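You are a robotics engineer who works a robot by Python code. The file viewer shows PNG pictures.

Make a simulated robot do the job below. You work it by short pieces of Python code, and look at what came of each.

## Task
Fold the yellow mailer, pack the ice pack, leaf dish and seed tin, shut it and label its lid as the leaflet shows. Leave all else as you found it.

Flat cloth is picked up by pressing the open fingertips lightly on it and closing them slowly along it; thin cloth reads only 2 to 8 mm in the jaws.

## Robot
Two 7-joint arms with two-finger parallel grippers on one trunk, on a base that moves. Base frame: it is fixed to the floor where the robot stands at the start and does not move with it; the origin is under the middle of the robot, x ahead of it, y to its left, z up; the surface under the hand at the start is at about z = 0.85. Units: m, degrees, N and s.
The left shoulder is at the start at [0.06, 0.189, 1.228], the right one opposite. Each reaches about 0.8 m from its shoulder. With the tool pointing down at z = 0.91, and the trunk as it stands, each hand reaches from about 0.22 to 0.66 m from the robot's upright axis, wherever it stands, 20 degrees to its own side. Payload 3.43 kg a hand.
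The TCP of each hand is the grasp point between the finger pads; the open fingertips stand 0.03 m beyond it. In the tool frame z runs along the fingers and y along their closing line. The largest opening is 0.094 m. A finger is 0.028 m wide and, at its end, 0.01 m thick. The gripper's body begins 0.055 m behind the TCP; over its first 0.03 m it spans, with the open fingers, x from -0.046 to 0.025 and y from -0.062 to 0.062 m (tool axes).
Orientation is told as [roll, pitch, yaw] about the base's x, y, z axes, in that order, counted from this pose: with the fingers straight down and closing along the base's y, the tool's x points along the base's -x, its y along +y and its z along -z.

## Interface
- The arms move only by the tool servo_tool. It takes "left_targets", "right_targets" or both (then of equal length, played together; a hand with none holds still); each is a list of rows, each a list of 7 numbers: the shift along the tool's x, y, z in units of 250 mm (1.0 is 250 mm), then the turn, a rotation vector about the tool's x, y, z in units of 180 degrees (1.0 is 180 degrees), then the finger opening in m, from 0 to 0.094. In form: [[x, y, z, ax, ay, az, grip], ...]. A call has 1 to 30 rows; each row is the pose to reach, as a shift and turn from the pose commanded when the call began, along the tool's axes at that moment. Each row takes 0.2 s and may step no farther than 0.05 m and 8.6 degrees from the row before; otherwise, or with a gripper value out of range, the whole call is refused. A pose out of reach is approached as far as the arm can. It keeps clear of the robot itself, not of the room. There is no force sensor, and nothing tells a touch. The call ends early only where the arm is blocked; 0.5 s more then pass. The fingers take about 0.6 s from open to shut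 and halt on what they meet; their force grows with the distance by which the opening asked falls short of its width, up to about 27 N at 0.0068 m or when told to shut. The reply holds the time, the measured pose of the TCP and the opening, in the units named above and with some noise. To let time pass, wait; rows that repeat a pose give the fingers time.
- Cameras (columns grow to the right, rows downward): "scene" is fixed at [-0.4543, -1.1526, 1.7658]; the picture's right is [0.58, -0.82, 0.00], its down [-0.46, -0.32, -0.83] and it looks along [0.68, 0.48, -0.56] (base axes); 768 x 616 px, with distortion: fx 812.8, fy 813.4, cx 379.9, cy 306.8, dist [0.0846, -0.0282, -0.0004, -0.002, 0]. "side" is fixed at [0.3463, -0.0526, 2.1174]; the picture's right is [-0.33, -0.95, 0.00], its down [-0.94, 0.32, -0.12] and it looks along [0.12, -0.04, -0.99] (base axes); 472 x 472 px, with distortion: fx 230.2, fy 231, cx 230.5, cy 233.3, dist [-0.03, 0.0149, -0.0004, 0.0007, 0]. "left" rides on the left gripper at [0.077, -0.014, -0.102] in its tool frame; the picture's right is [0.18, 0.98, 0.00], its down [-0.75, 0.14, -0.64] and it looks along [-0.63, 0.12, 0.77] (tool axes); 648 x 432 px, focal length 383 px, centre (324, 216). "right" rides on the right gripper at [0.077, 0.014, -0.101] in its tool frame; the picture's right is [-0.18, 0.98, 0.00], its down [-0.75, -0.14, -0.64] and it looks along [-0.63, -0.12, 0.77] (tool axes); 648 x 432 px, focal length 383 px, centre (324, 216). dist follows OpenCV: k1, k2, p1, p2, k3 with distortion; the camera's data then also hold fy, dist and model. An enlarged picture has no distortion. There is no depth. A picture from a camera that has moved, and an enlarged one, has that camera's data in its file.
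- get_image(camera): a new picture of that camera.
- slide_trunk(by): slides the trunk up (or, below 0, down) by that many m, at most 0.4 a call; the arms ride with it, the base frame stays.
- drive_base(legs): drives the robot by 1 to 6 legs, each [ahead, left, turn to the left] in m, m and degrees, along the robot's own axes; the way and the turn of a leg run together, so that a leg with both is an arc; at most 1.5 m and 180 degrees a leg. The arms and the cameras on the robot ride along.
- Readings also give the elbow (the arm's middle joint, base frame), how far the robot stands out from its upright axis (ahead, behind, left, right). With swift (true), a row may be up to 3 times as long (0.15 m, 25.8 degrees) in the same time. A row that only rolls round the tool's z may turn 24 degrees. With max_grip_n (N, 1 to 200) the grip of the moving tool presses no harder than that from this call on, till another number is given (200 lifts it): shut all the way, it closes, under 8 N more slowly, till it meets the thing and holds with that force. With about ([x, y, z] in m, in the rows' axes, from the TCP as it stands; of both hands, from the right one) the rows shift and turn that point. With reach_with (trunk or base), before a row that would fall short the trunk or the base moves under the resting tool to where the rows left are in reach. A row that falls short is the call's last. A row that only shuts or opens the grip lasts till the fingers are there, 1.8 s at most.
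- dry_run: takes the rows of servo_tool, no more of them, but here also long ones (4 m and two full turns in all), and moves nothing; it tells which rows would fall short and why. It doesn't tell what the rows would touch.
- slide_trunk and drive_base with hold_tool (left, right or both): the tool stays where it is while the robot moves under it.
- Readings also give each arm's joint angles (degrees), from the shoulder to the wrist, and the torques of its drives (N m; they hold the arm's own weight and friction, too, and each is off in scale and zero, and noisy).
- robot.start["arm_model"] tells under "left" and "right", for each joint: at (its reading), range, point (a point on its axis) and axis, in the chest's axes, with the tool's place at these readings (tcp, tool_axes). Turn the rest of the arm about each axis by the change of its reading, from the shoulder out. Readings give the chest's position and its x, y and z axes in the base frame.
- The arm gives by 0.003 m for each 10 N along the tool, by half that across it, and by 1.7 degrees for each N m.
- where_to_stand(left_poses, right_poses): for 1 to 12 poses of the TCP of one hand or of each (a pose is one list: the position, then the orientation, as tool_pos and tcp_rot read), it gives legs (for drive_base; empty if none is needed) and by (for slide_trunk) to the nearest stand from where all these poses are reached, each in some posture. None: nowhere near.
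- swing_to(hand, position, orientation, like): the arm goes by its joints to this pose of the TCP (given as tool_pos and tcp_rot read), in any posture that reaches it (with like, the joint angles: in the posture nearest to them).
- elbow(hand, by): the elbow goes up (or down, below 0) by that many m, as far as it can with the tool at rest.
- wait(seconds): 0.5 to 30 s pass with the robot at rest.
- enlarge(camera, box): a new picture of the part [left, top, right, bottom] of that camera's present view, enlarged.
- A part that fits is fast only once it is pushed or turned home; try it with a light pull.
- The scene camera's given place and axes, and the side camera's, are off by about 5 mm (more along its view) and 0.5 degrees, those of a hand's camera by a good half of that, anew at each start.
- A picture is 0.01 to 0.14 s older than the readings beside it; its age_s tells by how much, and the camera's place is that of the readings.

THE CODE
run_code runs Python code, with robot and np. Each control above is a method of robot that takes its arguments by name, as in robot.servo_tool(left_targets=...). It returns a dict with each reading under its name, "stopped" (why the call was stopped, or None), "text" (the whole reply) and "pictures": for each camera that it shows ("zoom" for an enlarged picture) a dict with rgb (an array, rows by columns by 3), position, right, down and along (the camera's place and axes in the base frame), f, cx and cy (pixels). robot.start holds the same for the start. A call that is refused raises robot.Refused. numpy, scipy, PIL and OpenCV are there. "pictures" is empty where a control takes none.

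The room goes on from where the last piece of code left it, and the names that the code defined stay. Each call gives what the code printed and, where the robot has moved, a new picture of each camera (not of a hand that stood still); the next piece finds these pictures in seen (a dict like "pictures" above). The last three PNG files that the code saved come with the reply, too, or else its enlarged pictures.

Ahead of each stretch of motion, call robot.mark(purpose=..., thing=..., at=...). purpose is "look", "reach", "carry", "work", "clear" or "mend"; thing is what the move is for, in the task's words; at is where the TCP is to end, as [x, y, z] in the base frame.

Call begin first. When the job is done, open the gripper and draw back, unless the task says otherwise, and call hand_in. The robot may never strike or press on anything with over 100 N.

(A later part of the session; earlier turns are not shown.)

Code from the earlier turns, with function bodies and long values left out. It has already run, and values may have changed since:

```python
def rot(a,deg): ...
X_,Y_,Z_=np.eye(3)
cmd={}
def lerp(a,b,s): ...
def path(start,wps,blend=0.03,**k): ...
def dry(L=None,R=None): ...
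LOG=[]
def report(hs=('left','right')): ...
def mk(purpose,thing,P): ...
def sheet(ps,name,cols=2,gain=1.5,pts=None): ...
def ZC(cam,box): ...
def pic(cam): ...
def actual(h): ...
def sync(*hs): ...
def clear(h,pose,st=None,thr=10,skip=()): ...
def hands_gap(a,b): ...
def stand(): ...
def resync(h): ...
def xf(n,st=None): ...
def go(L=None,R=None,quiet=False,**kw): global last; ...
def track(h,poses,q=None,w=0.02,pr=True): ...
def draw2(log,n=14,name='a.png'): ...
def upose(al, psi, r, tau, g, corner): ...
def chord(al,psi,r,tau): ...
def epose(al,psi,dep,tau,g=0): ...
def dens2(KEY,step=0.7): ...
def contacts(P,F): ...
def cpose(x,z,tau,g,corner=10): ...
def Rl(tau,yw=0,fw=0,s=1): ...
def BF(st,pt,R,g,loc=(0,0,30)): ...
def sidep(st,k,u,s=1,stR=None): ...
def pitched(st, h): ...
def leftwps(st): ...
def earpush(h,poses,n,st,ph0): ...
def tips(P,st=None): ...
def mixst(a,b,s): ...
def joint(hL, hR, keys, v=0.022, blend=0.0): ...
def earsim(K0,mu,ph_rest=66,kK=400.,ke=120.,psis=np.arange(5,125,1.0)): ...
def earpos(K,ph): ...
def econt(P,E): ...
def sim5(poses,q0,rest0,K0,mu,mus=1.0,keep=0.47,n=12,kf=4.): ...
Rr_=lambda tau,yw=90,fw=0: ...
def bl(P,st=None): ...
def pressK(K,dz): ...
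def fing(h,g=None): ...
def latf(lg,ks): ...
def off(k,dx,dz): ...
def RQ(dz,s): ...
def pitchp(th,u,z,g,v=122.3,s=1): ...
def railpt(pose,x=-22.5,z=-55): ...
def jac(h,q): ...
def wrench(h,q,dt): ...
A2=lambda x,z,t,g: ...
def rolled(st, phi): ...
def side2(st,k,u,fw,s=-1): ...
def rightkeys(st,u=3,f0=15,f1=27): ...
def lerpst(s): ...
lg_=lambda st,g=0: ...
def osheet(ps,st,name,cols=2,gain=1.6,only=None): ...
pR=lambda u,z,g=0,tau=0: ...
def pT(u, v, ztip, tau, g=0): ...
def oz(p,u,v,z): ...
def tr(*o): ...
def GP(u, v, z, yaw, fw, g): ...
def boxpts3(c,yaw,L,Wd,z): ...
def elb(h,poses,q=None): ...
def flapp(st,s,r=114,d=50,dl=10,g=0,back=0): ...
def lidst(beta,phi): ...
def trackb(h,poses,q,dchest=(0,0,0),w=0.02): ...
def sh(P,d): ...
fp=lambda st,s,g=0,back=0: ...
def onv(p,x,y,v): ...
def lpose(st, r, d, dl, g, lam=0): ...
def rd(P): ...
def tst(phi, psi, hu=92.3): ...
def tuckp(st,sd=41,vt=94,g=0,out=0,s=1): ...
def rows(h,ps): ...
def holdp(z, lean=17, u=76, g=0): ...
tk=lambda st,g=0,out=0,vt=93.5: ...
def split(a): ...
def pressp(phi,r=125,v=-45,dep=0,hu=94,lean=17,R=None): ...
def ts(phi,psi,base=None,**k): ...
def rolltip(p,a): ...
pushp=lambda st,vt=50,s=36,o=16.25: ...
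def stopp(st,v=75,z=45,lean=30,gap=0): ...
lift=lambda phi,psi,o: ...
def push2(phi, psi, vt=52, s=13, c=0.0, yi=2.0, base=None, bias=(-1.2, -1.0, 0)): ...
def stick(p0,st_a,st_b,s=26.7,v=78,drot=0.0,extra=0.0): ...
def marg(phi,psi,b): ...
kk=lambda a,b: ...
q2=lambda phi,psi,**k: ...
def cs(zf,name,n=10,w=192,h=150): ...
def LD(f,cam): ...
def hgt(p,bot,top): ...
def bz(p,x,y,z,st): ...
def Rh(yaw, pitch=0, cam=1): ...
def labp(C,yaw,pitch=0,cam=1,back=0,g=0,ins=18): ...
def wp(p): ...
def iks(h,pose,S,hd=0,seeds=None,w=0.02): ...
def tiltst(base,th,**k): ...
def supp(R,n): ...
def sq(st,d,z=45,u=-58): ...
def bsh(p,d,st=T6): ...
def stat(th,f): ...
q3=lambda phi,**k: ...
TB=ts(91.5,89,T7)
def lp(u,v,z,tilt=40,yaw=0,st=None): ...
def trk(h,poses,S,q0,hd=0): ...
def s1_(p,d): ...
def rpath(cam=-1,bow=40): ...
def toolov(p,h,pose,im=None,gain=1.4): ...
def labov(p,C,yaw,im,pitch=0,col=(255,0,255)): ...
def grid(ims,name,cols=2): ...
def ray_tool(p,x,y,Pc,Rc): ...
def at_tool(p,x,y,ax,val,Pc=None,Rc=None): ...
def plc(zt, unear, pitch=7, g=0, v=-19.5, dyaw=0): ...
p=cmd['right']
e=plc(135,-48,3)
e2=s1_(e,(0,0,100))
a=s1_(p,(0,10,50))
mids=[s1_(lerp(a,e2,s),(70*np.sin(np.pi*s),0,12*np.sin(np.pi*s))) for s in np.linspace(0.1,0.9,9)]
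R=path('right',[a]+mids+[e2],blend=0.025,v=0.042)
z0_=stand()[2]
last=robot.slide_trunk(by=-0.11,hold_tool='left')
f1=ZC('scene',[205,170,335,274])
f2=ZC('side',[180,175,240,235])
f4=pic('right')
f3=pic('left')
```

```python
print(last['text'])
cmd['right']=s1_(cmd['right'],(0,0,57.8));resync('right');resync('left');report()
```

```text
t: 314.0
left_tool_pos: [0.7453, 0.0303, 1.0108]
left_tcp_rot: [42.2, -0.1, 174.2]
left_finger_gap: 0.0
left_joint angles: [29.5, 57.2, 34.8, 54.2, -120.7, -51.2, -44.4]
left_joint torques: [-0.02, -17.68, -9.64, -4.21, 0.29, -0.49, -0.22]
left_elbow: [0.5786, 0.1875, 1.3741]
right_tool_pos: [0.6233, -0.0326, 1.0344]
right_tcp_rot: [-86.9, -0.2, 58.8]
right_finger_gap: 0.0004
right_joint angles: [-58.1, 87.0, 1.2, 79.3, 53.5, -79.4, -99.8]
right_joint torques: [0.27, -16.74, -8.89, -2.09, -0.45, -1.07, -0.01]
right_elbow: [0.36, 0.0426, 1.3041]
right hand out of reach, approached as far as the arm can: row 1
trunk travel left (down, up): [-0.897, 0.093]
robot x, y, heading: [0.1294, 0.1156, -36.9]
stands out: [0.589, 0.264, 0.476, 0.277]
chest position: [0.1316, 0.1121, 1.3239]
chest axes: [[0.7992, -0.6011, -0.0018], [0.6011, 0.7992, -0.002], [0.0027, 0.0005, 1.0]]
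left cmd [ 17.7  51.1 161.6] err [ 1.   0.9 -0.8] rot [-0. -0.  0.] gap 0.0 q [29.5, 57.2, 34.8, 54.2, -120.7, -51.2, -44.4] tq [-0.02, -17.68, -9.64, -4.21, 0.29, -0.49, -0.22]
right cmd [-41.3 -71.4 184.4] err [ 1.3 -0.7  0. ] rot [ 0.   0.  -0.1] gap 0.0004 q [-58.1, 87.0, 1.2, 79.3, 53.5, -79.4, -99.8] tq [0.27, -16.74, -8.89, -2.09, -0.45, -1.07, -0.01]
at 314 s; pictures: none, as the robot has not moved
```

```python
for dz in (0,15,30,45):
    ps_=[plc(160,-49,3),plc(135,-50,3),plc(110,-52,5),plc(90,-55,7),plc(93,-80,7),plc(95,-100,7),plc(130,-115,7)]
    Rr=[s1_(x,(0,0,dz)) for x in ps_]
    print(dz,robot.dry_run(right_targets=rows('right',Rr))['text'][:330])
print(clear('left',s1_(cmd['left'],(0,0,-45)),TB,20))
```

```text
0 right hand would fall short: row 3, 4, 5, 6, 7 (row 3: the arm would meet the robot's body; short by 0.003 m and 0.0 degrees; the last pose is in reach with the trunk moved by -0.05 m; with reach_with the robot looks for a place from which the rows are in reach)
15 right hand would fall short: row 5, 6 (row 5: the arm would meet the robot's body; short by 0.024 m and 0.0 degrees; another posture of the arm reaches the last pose; with reach_with the robot looks for a place from which the rows are in reach)
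30 every row is in reach
45 every row is in reach
['f+/lid 16', 'f-/lid 9']
at 314 s; pictures: scene, side
```

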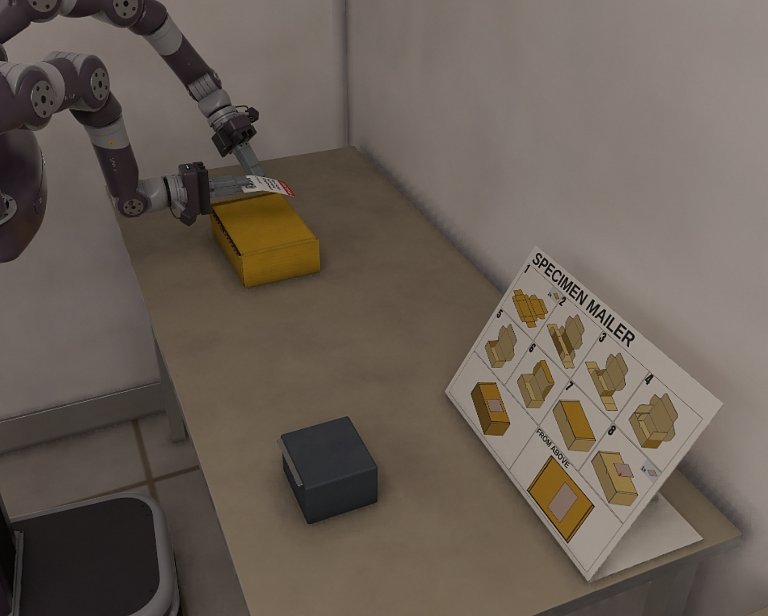

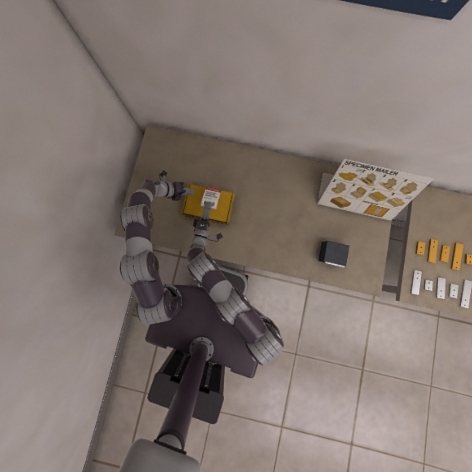

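```python
z0_=stand()[2]
last=robot.slide_trunk(by=-0.044);LOG.append(last);dzz=(stand()[2]-z0_)*1000;print(last['stopped'],np.round(stand()*1000,1),dzz,[l for l in last['text'].split('\n') if 'reach' in l])
for h in ('left','right'): cmd[h]=s1_(cmd[h],(0,0,dzz))
report()
for h in ('left','right'): print(h,np.round((actual(h)-cmd[h][0])*1000,1))
f1=ZC('scene',[205,175,335,279]);f2=ZC('side',[185,178,235,228]);f4=pic('right');f3=pic('left')
sheet([f1,f2,f4,f3],'s1.png',gain=1.4)
```

```text
None [-519.7 -255.2  432.9] -41.00000000000015 []
left cmd [ 17.7  51.1 120.6] err [-0.6 -1.2 -3.2] rot [-0. -0.  0.] gap 0.0 q [29.5, 57.2, 35.3, 53.6, -120.7, -51.2, -44.3] tq [-0.56, -17.08, -9.75, -4.58, 0.25, -0.49, -0.22]
right cmd [-41.3 -71.4 143.4] err [-0.9 -1.2 -2.8] rot [ 0.   0.  -0.1] gap 0.0004 q [-58.1, 87.1, 1.4, 79.1, 53.5, -79.5, -99.8] tq [0.31, -16.76, -8.97, -2.49, -0.44, -0.99, -0.07]
left [-1.  -0.3 -2.1]
right [-1.1 -1.  -2.1]
at 315 s; pictures: scene, right, left, side, s1.png
```

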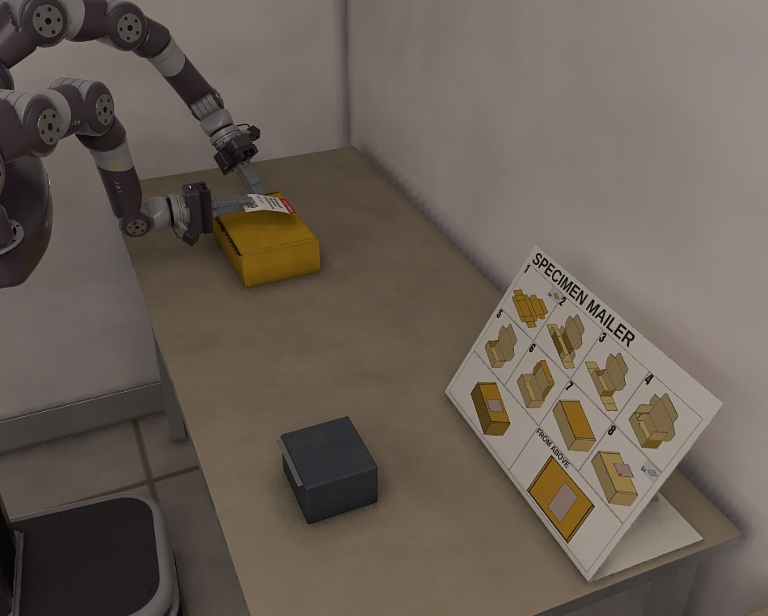

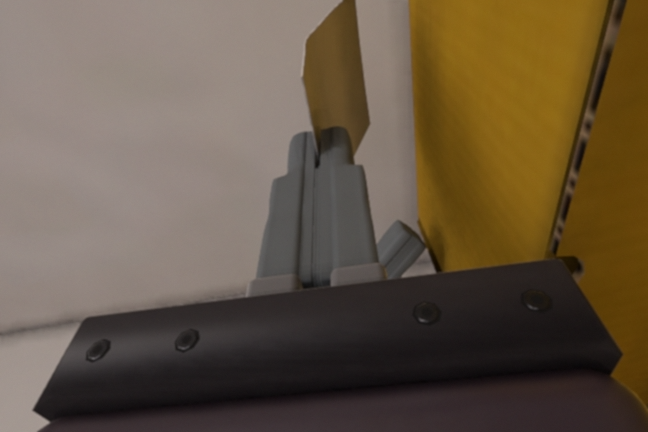

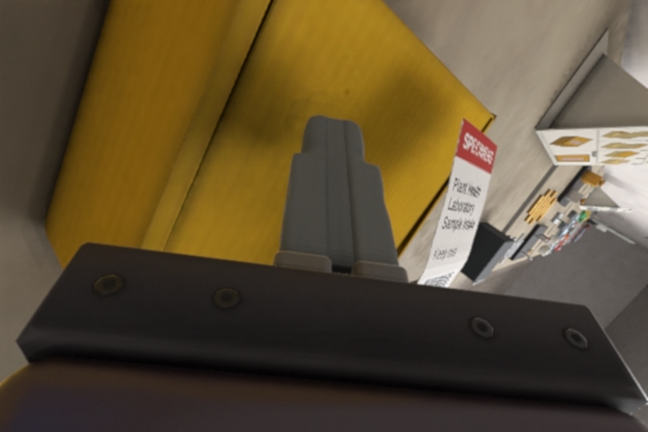

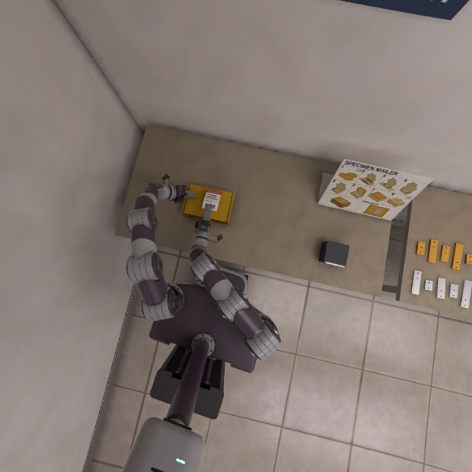

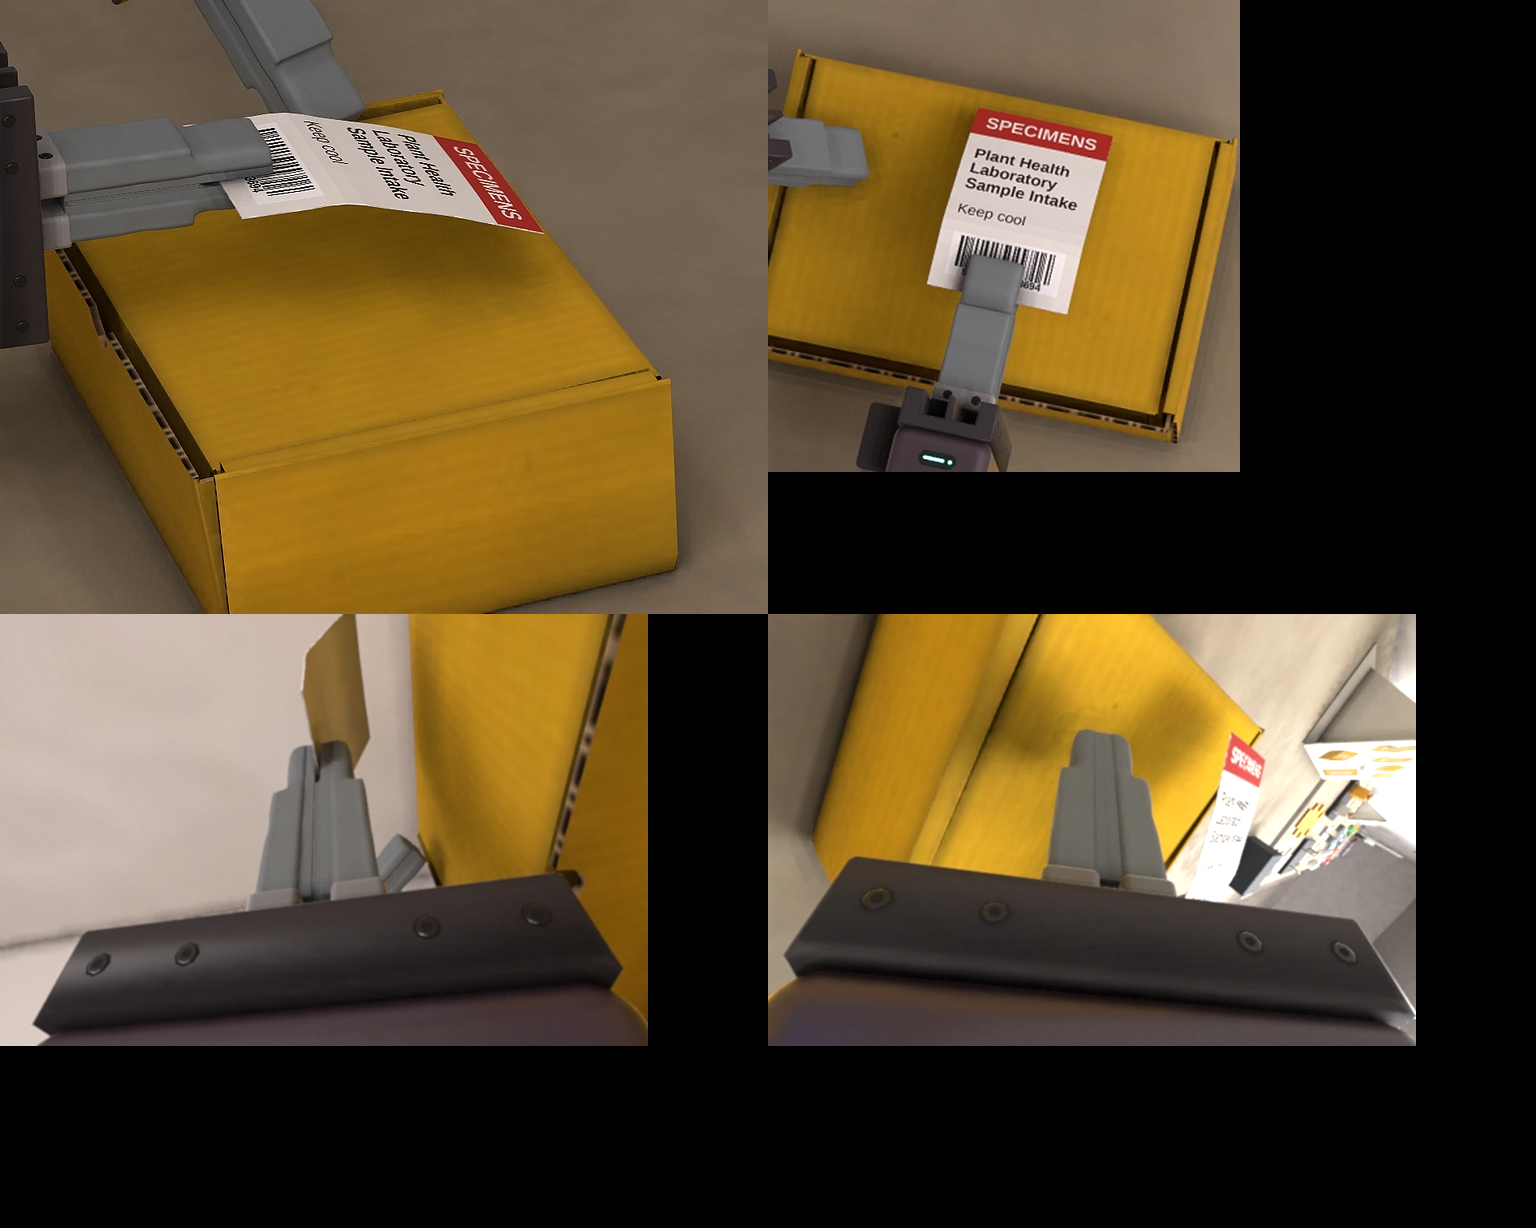

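```python
sync('left','right')
def tb(a,b): 
    X,e=tr(a,b);return np.round(bl(X/1000,TB),1),e
for nm,a_,b_ in (('nearR',(242,219),(1068-768,314)),('farR',(544,233),(1113-768,136)),('farL',(477,143),(978-768,108))):
    print(nm,*tb((f1,)+a_,(f2,)+b_))
print('nearL',np.round(bl(oz(f2,927-768,284,142)/1000,TB),1))
print('lid BR',*tb((f1,650,371),(f2,1216-768,141)),'lid BL',*tb((f1,441,104),(f2,814-768,60)))
P,R,_=cmd['right'];print('model near centre',np.round(bl(P+R@np.array([-0.6,0,9.7])/1000,TB),1),'axis',np.round(xf('floor',TB)[0].T@R[:,2],3),np.round(xf('floor',TB)[0].T@R[:,0],3))
```

```text
sync left [-1.  -0.3 -2.1]
sync right [-1.1 -1.  -2.1]
nearR [-48.1 -62.1 139.5] [0.1 0.1]
farR [ 59.8 -61.7 111.1] [0.3 0.3]
farL [ 59.8  13.4 112. ] [0.5 0.5]
nearL [-48.4  13.4 142.6]
lid BR [  78.8 -115.3   78.3] [0.4 0.4] lid BL [ 77.2 115.5  78.6] [0.3 0.3]
model near centre [-48.9 -19.9 141.3] axis [ 0.999 -0.002 -0.054] [-0.002 -1.    -0.003]
at 315 s; pictures: none, as the robot has not moved
```

```python
pl2=lambda zt,un,p,g=0:plc(zt+1.0,un-0.7,p,g,v=-15.0)
R=path('right',[pl2(116,-51.5,3),pl2(107,-51.5,3)],blend=0.004,v=0.01)+path(pl2(107,-51.5,3),[pl2(99,-53.8,5),pl2(91,-55.2,7)],blend=0,v=0.005)
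print(len(R),clear('right',R[-1],TB,8))
if dry(None,R):
    mk('carry','label',R[-1][0]);go(None,R)
    f1=ZC('scene',[215,190,325,278]);f2=ZC('side',[185,178,235,228]);f4=pic('right');f3=pic('left')
    sheet([f1,f2,f4,f3],'s1.png',gain=1.4)
```

```text
9 ['f+/F 5', 'f+/lid 4', 'f+/tuck 7']
dry 9 rows: every row is in reach
t 318.1 chest [-519.3 -255.   432.8]
right cmd [-49.9 -68.3  95.7] err [ 2.3 -0.5 -0.9] rot [-0.2 -0.   0.2] gap 0.0004 q [-58.9, 93.4, 0.9, 72.5, 54.8, -75.5, -100.9] tq [0.46, -17.08, -8.51, -2.39, -0.44, -1.09, 0.03]
at 318 s; pictures: scene, right, side, s1.png
```

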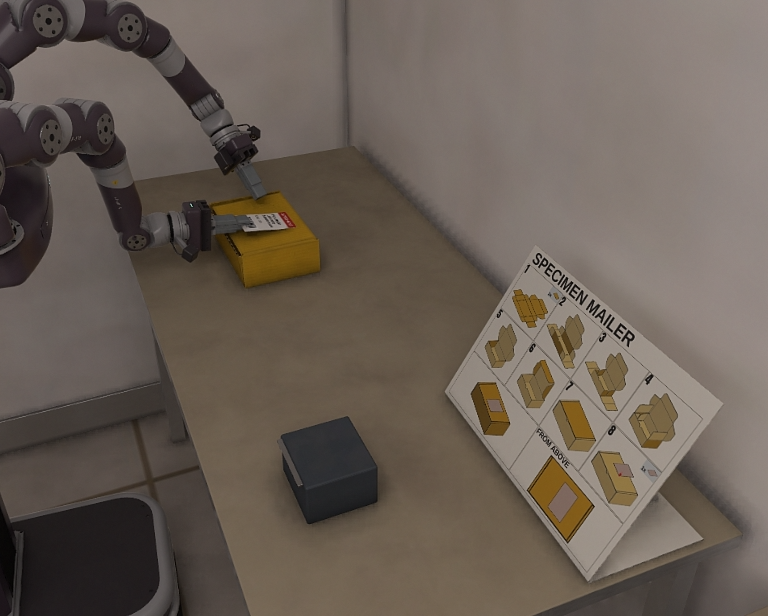

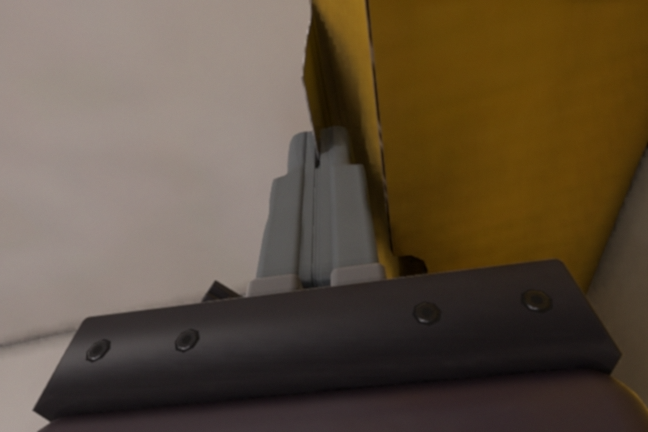

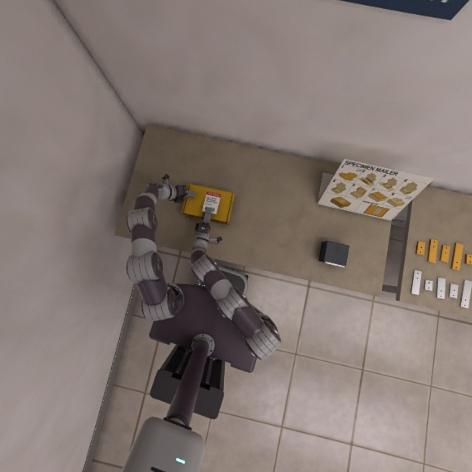

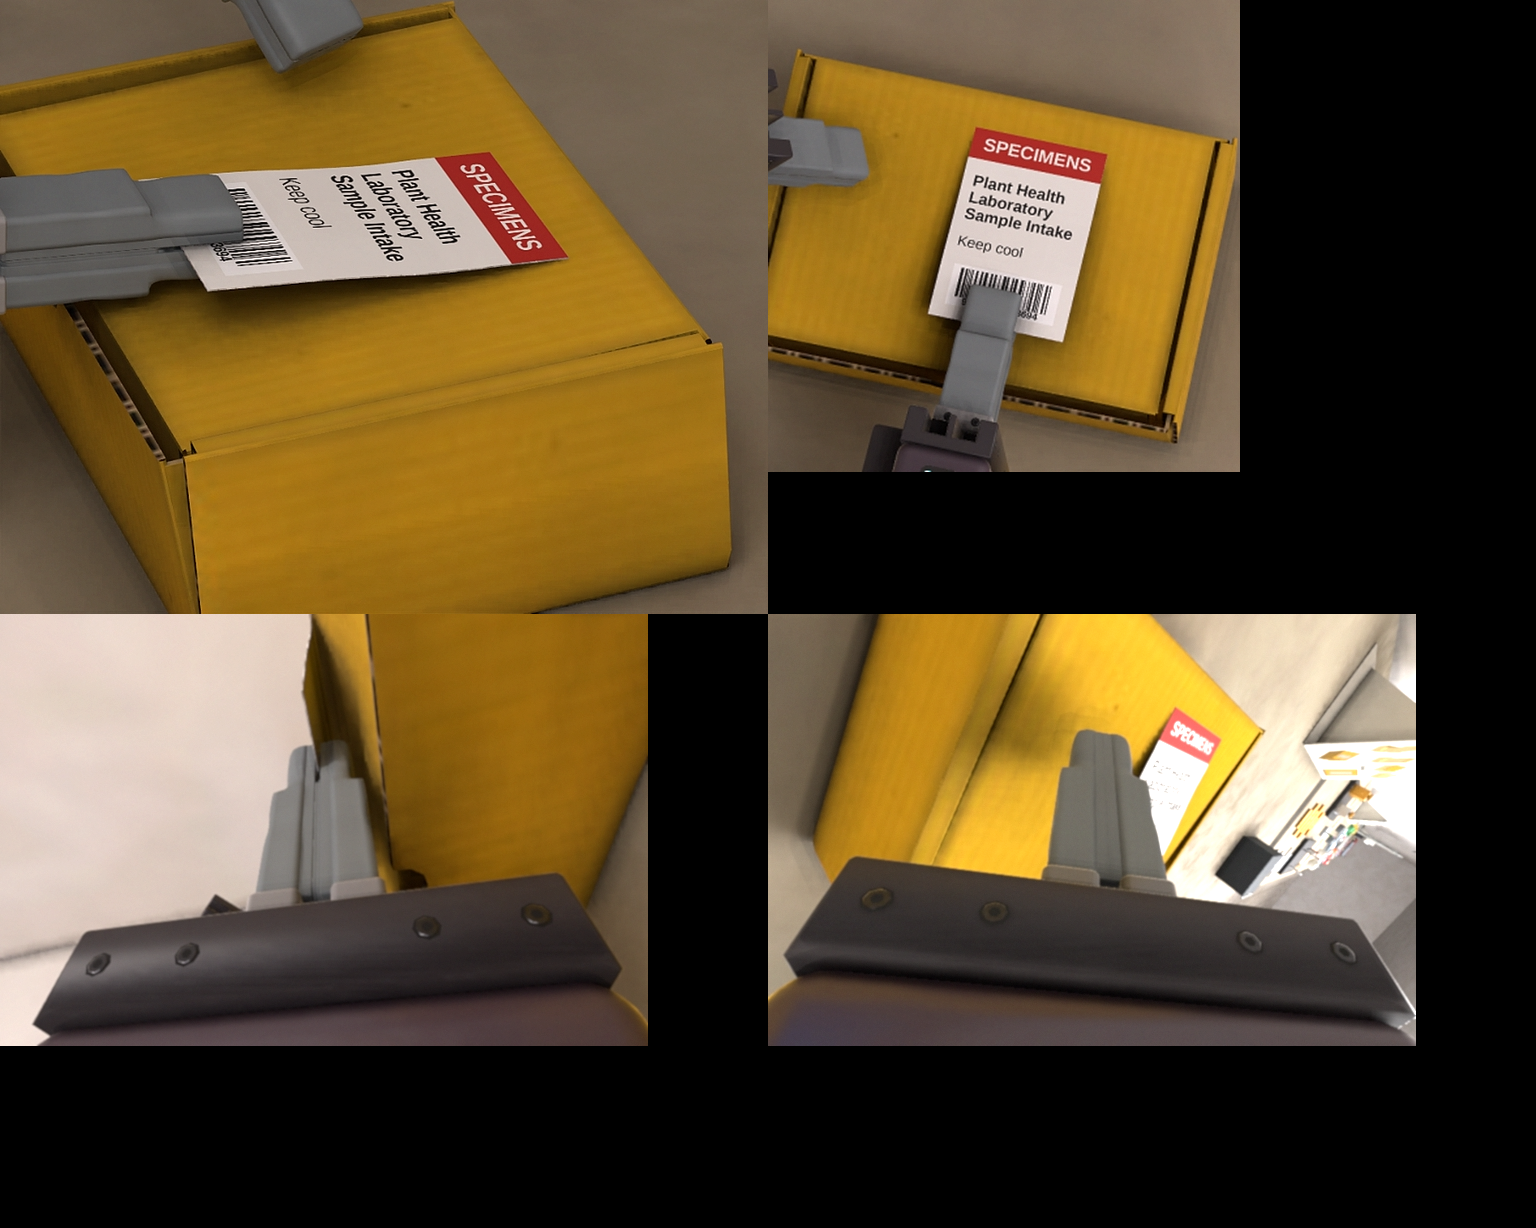

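```python
for nm,a_,b_ in (('nearR',(208,290),(1062-768,341)),('farR',(568,259),(1107-768,154)),('farL',(490,152),(976-768,128))):
    print(nm,*tb((f1,)+a_,(f2,)+b_))
print('nearL',np.round(bl(oz(f2,929-768,314,93)/1000,TB),1))
pL=lambda u,v,z:lp(u,v,z,48,25)
zl_=lambda u:79.2-(79-u)*np.sin(np.radians(1.6))
for u,v in ((38,-19.5),):
    p=pL(u,v,zl_(u));print(tips([p],TB),hands_gap(p,cmd['right']),supp(xf('floor',TB)[0].T@p[1],np.array([0,0,-1.])),np.round(xf('floor',TB)[0].T@p[1],2))
```

```text
nearR [-53.7 -57.3  93.2] [0.1 0.1]
farR [ 58.2 -57.3  79.3] [0.1 0.1]
farL [57.6 17.4 80.1] [0.5 0.5]
nearL [-54.4  17.1  93.6]
[(41, -26, 84, 0)] 45.924014962914185 [ 0.     -9.0074 29.2294] [[ 0.91  0.31  0.28]
 [ 0.42 -0.67 -0.61]
 [ 0.    0.67 -0.74]]
at 318 s; pictures: none, as the robot has not moved
```

```python
L=path('left',[pL(30,30,100),pL(38,-19.5,97),pL(38,-19.5,zl_(38)+3)],blend=0.012,v=0.02)
for p in L: print(tips([p],TB),clear('left',p,TB,6),round(hands_gap(p,cmd['right'])))
pp_=pL(38,-19.5,zl_(38)-3.5)
if dry(L+[pp_]):
    mk('reach','label',L[-1][0]);go(L,quiet=True);tq0=np.array(last['left_joint torques'])
    mk('work','label',pp_[0]);go(path('left',[pp_],v=0.004))
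    print(wrench('left',last['left_joint angles'],np.array(last['left_joint torques'])-tq0))
    f1=ZC('scene',[215,190,325,278]);f2=ZC('side',[185,178,235,228]);f4=ZC('right',[220,0,460,160]);f3=pic('left')
    sheet([f1,f2,f4,f3],'s1.png',gain=1.4)
```

```text
[(25, 66, 99, 0)] [] 74
[(28, 47, 102, 0)] [] 64
[(32, 28, 105, 0)] [] 59
[(36, 8, 105, 0)] [] 54
[(39, -11, 103, 0)] [] 51
[(41, -26, 94, 0)] [] 48
[(41, -26, 87, 0)] ['f-/lid 0'] 47
dry 8 rows: every row is in reach
t 320.7 chest [-521.6 -257.9  433.1]
left cmd [ 46.7 -49.7 101.7] err [ 0.6 -0.7  4.6] rot [-0.4 -0.3 -0. ] gap 0.0 q [16.8, 57.0, 37.7, 54.0, -110.4, -44.2, -43.6] tq [1.28, -12.76, -7.05, -2.89, -0.3, 2.19, -0.32]
(array([-1.1, -0.4,  5.3]), array([-1.39, -0.33, -0.55]), array([-0.  ,  0.18, -0.49,  0.46,  0.14,  0.05, -0.19]))
at 321 s; pictures: scene, left, side, s1.png
```

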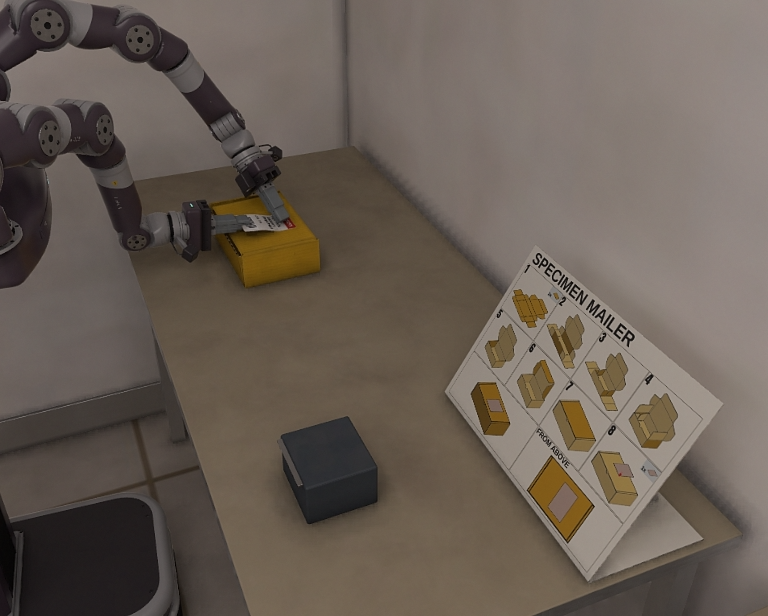

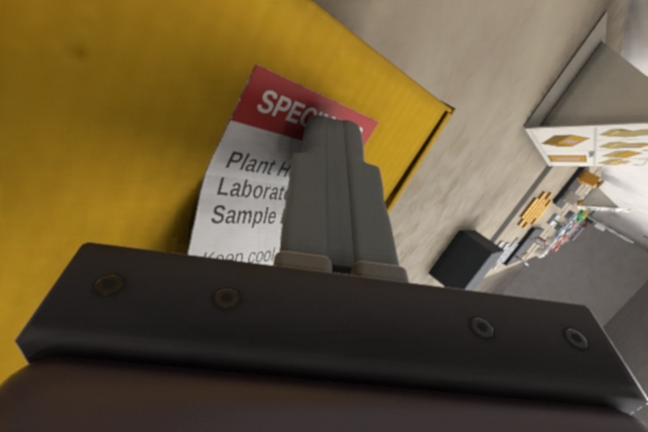

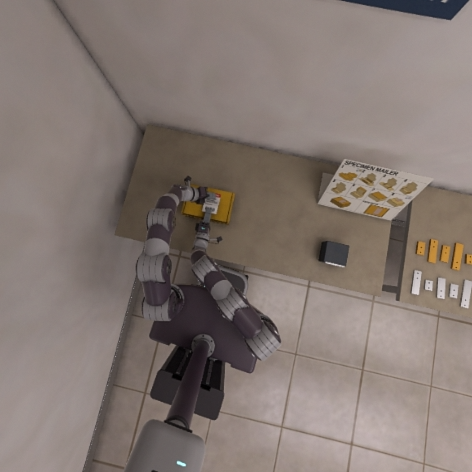

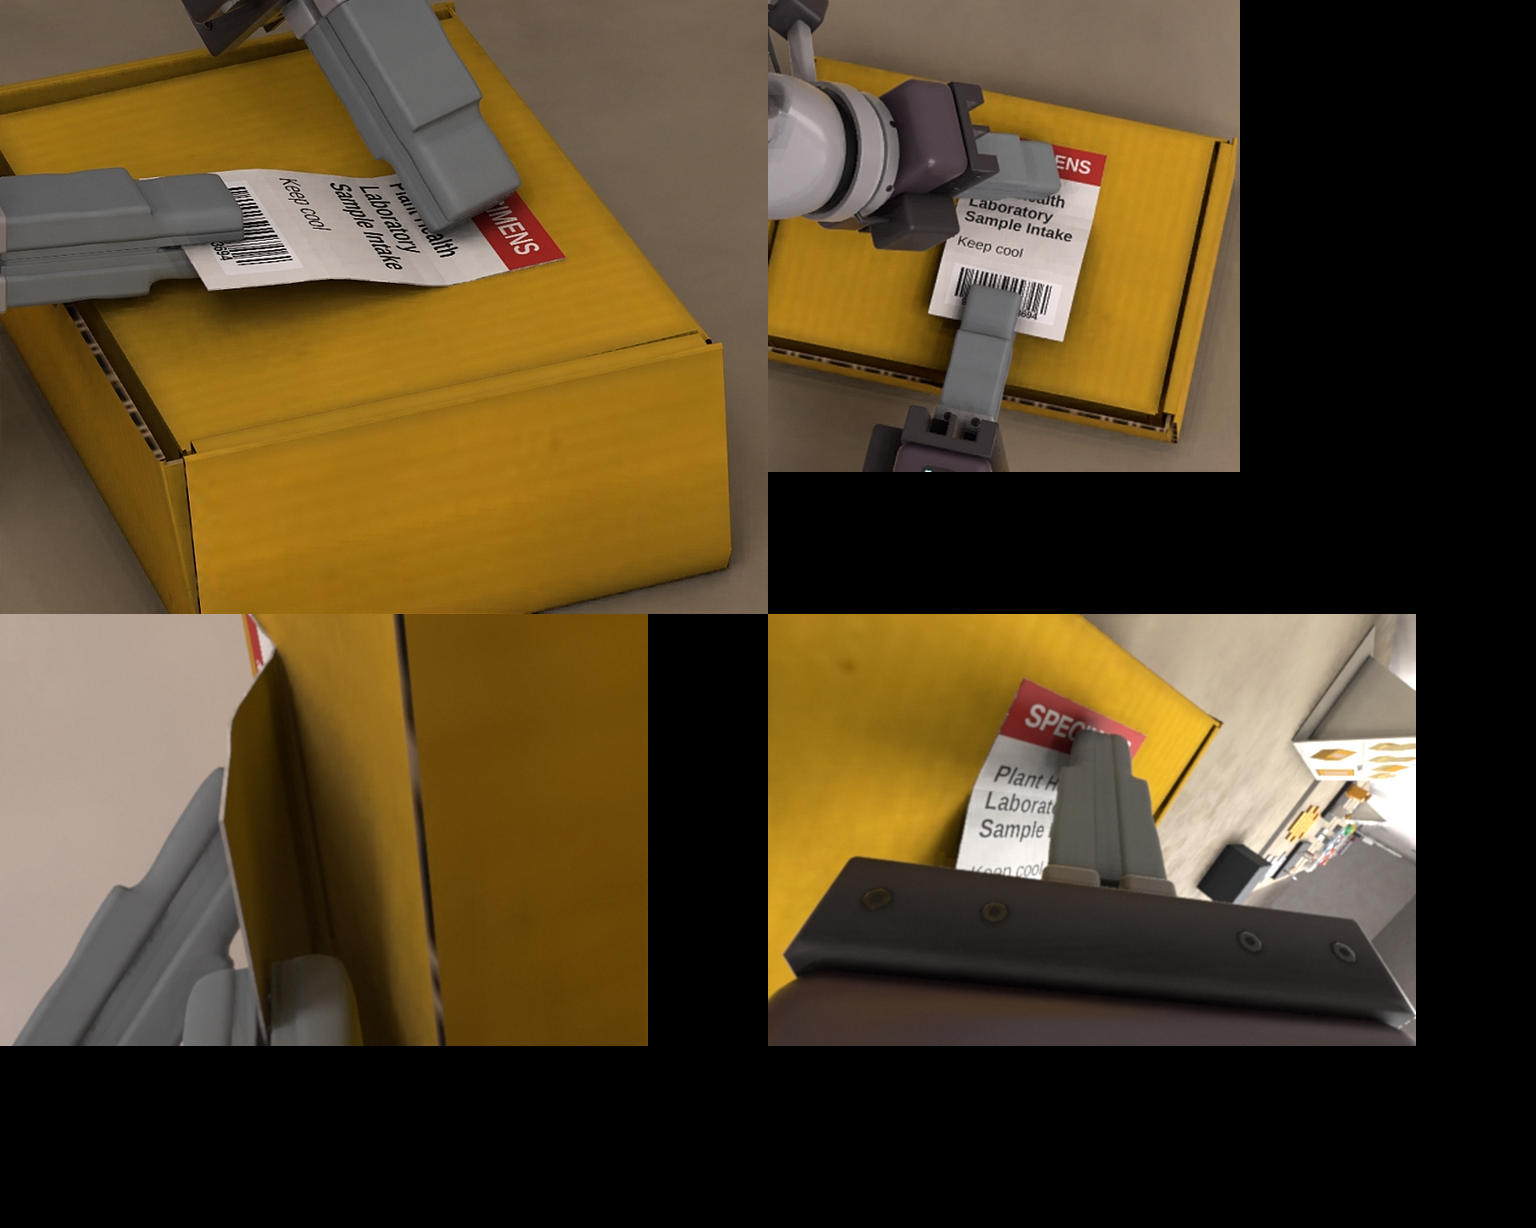

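```python
o1=pl2(92.5,-55.2,7,g=8);o2=pl2(96,-88,7,g=8)
R=[o1,o1]+path(o1,[o2],v=0.01)
for p in R: print(tips([p],TB),clear('right',p,TB,6))
if dry(None,R):
    mk('clear','label',o2[0]);go(None,R[:2],quiet=True,max_grip_n=200);print(last['right_finger_gap'])
    if last['right_finger_gap']<0.005:
        last=robot.wait(seconds=0.5);print(last['right_finger_gap'])
    assert last['right_finger_gap']>0.004
    go(None,R[2:])
    f1=ZC('scene',[215,190,325,278]);f2=ZC('side',[185,178,235,228]);f4=ZC('right',[220,0,460,160]);f3=pic('left')
    sheet([f1,f2,f4,f3],'s1.png',gain=1.4)
```

```text
[(-36, -16, 94, 8)] ['f+/F 3', 'f+/lid 2', 'f+/tuck 5']
[(-36, -16, 94, 8)] ['f+/F 3', 'f+/lid 2', 'f+/tuck 5']
[(-41, -16, 95, 8)] ['f+/F 2', 'f+/lid 2', 'f+/tuck 5']
[(-49, -16, 96, 8)] ['f+/F 3', 'f+/lid 3', 'f+/tuck 5']
[(-57, -16, 96, 8)] ['f+/F 3', 'f+/lid 6']
[(-65, -16, 97, 8)] ['f+/F 4']
[(-69, -16, 98, 8)] []
dry 7 rows: every row is in reach
0.0086
t 323.3 chest [-521.9 -258.1  433. ]
right cmd [-82.5 -72.  100.7] err [ 3.1 -1.4 -1.3] rot [-0.1 -0.   0.2] gap 0.0086 q [-62.5, 90.5, 3.3, 77.2, 57.6, -78.2, -97.8] tq [-0.11, -16.73, -8.46, -2.46, -0.36, -0.98, 0.05]
at 323 s; pictures: scene, right, side, s1.png
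```

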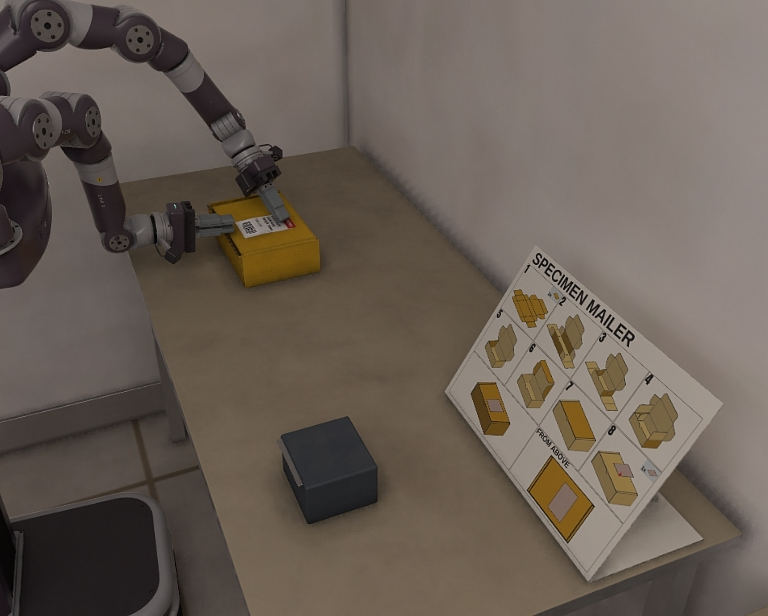

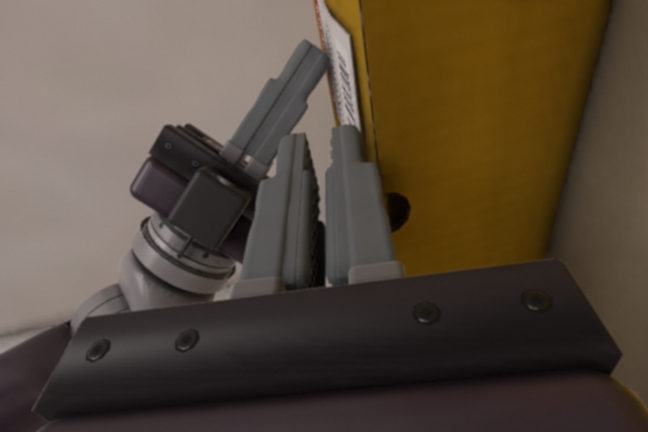

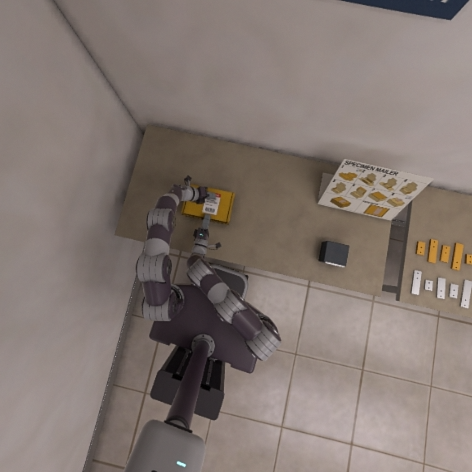

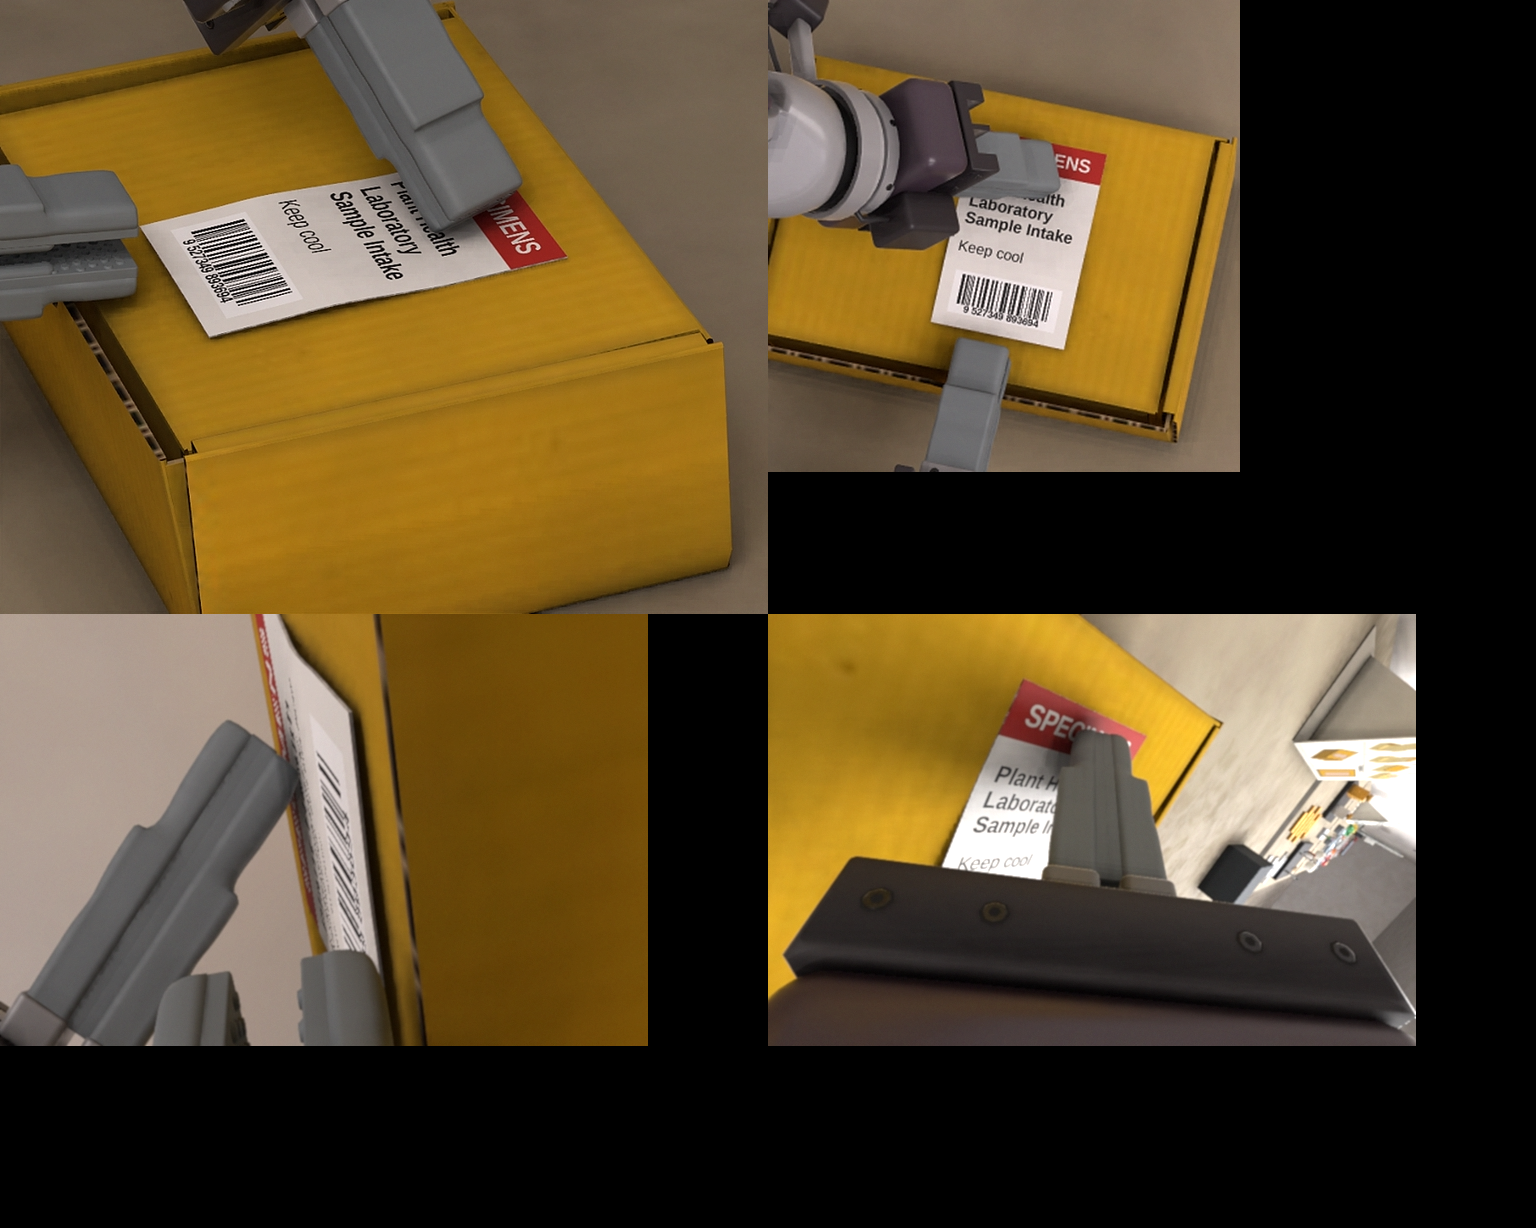

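```python
def pL2(u,z,v=-20):
    R=rot(Y_,-1.6)@rot(Z_,25)@rot(X_,48)@np.c_[[1,0,0.],[0,0,1.],[0,-1.,0]];return BF(TB,(u,v,zl_(u)+z),R,0,(0,-9.0,29.2))
print(np.round(xf('floor',TB)[0].T@pL2(0,0)[1][:,0],3))
def dab(u0,u1):
    return [pL2(u0,4),pL2(u0+(u1-u0)*0.15,11),pL2(u0+(u1-u0)*0.55,13),pL2(u0+(u1-u0)*0.92,10),pL2(u1,5),pL2(u1,1.5),pL2(u1,-2.5),pL2(u1,-2.5),pL2(u1,-2.5)]
L=dab(38,1.2)+dab(1.2,-36.4)
r0=cmd['right'];rest=(np.array([-110,-300,200])/1000,Rh(6,20,-1),0.06)
R=path('right',[s1_(r0,(-14,-6,22)),rest],blend=0.02,v=0.035,gv=0.012)
print(len(L),len(R),min(hands_gap(a,b) for a,b in zip(L,R+[R[-1]]*20)))
for p in R: print(np.round(p[0]*1000),round(p[2]*1000),clear('right',p,TB,10))
print(np.round(track('right',R,pr=False)[-1][0]))
if dry(L,R):
    mk('work','label',L[-1][0]);go(L,R)
    f1=ZC('scene',[225,200,305,264]);f2=ZC('side',[185,178,235,228]);f4=pic('right');f3=pic('left')
    sheet([f1,f2,f4,f3],'s1.png',gain=1.4)
```

```text
[0.906 0.423 0.025]
18 9 55.91500741788504
[-92. -77. 116.] 8 []
[ -98. -104.  132.] 14 []
[-100. -135.  142.] 21 []
[-102. -165.  153.] 28 []
[-104. -196.  164.] 36 []
[-106. -227.  174.] 43 []
[-107. -257.  185.] 50 []
[-109. -288.  196.] 57 []
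[-110. -300.  200.] 60 []
[-38.  56.  21. 130.  30. -93. -76.]
dry 18 rows: every row is in reach
t 327.0 chest [-521.8 -258.5  433.1]
left cmd [-27.9 -58.6 100.4] err [1.3 0.9 4.3] rot [-0.  -0.2 -0.2] gap 0.0 q [19.0, 42.2, 53.9, 64.8, -97.7, -42.0, -63.7] tq [0.47, -9.55, -5.96, -2.31, -0.23, 1.25, -0.23]
right cmd [-110. -300.  200.] err [ 0.5  2.  -0.5] rot [ 0.1  0.2 -0.2] gap 0.0598 q [-38.4, 53.5, 22.9, 129.0, 30.8, -91.5, -76.4] tq [0.36, -12.15, -5.72, 1.46, 0.07, -0.97, 0.04]
at 327 s; pictures: scene, right, left, side, s1.png
```

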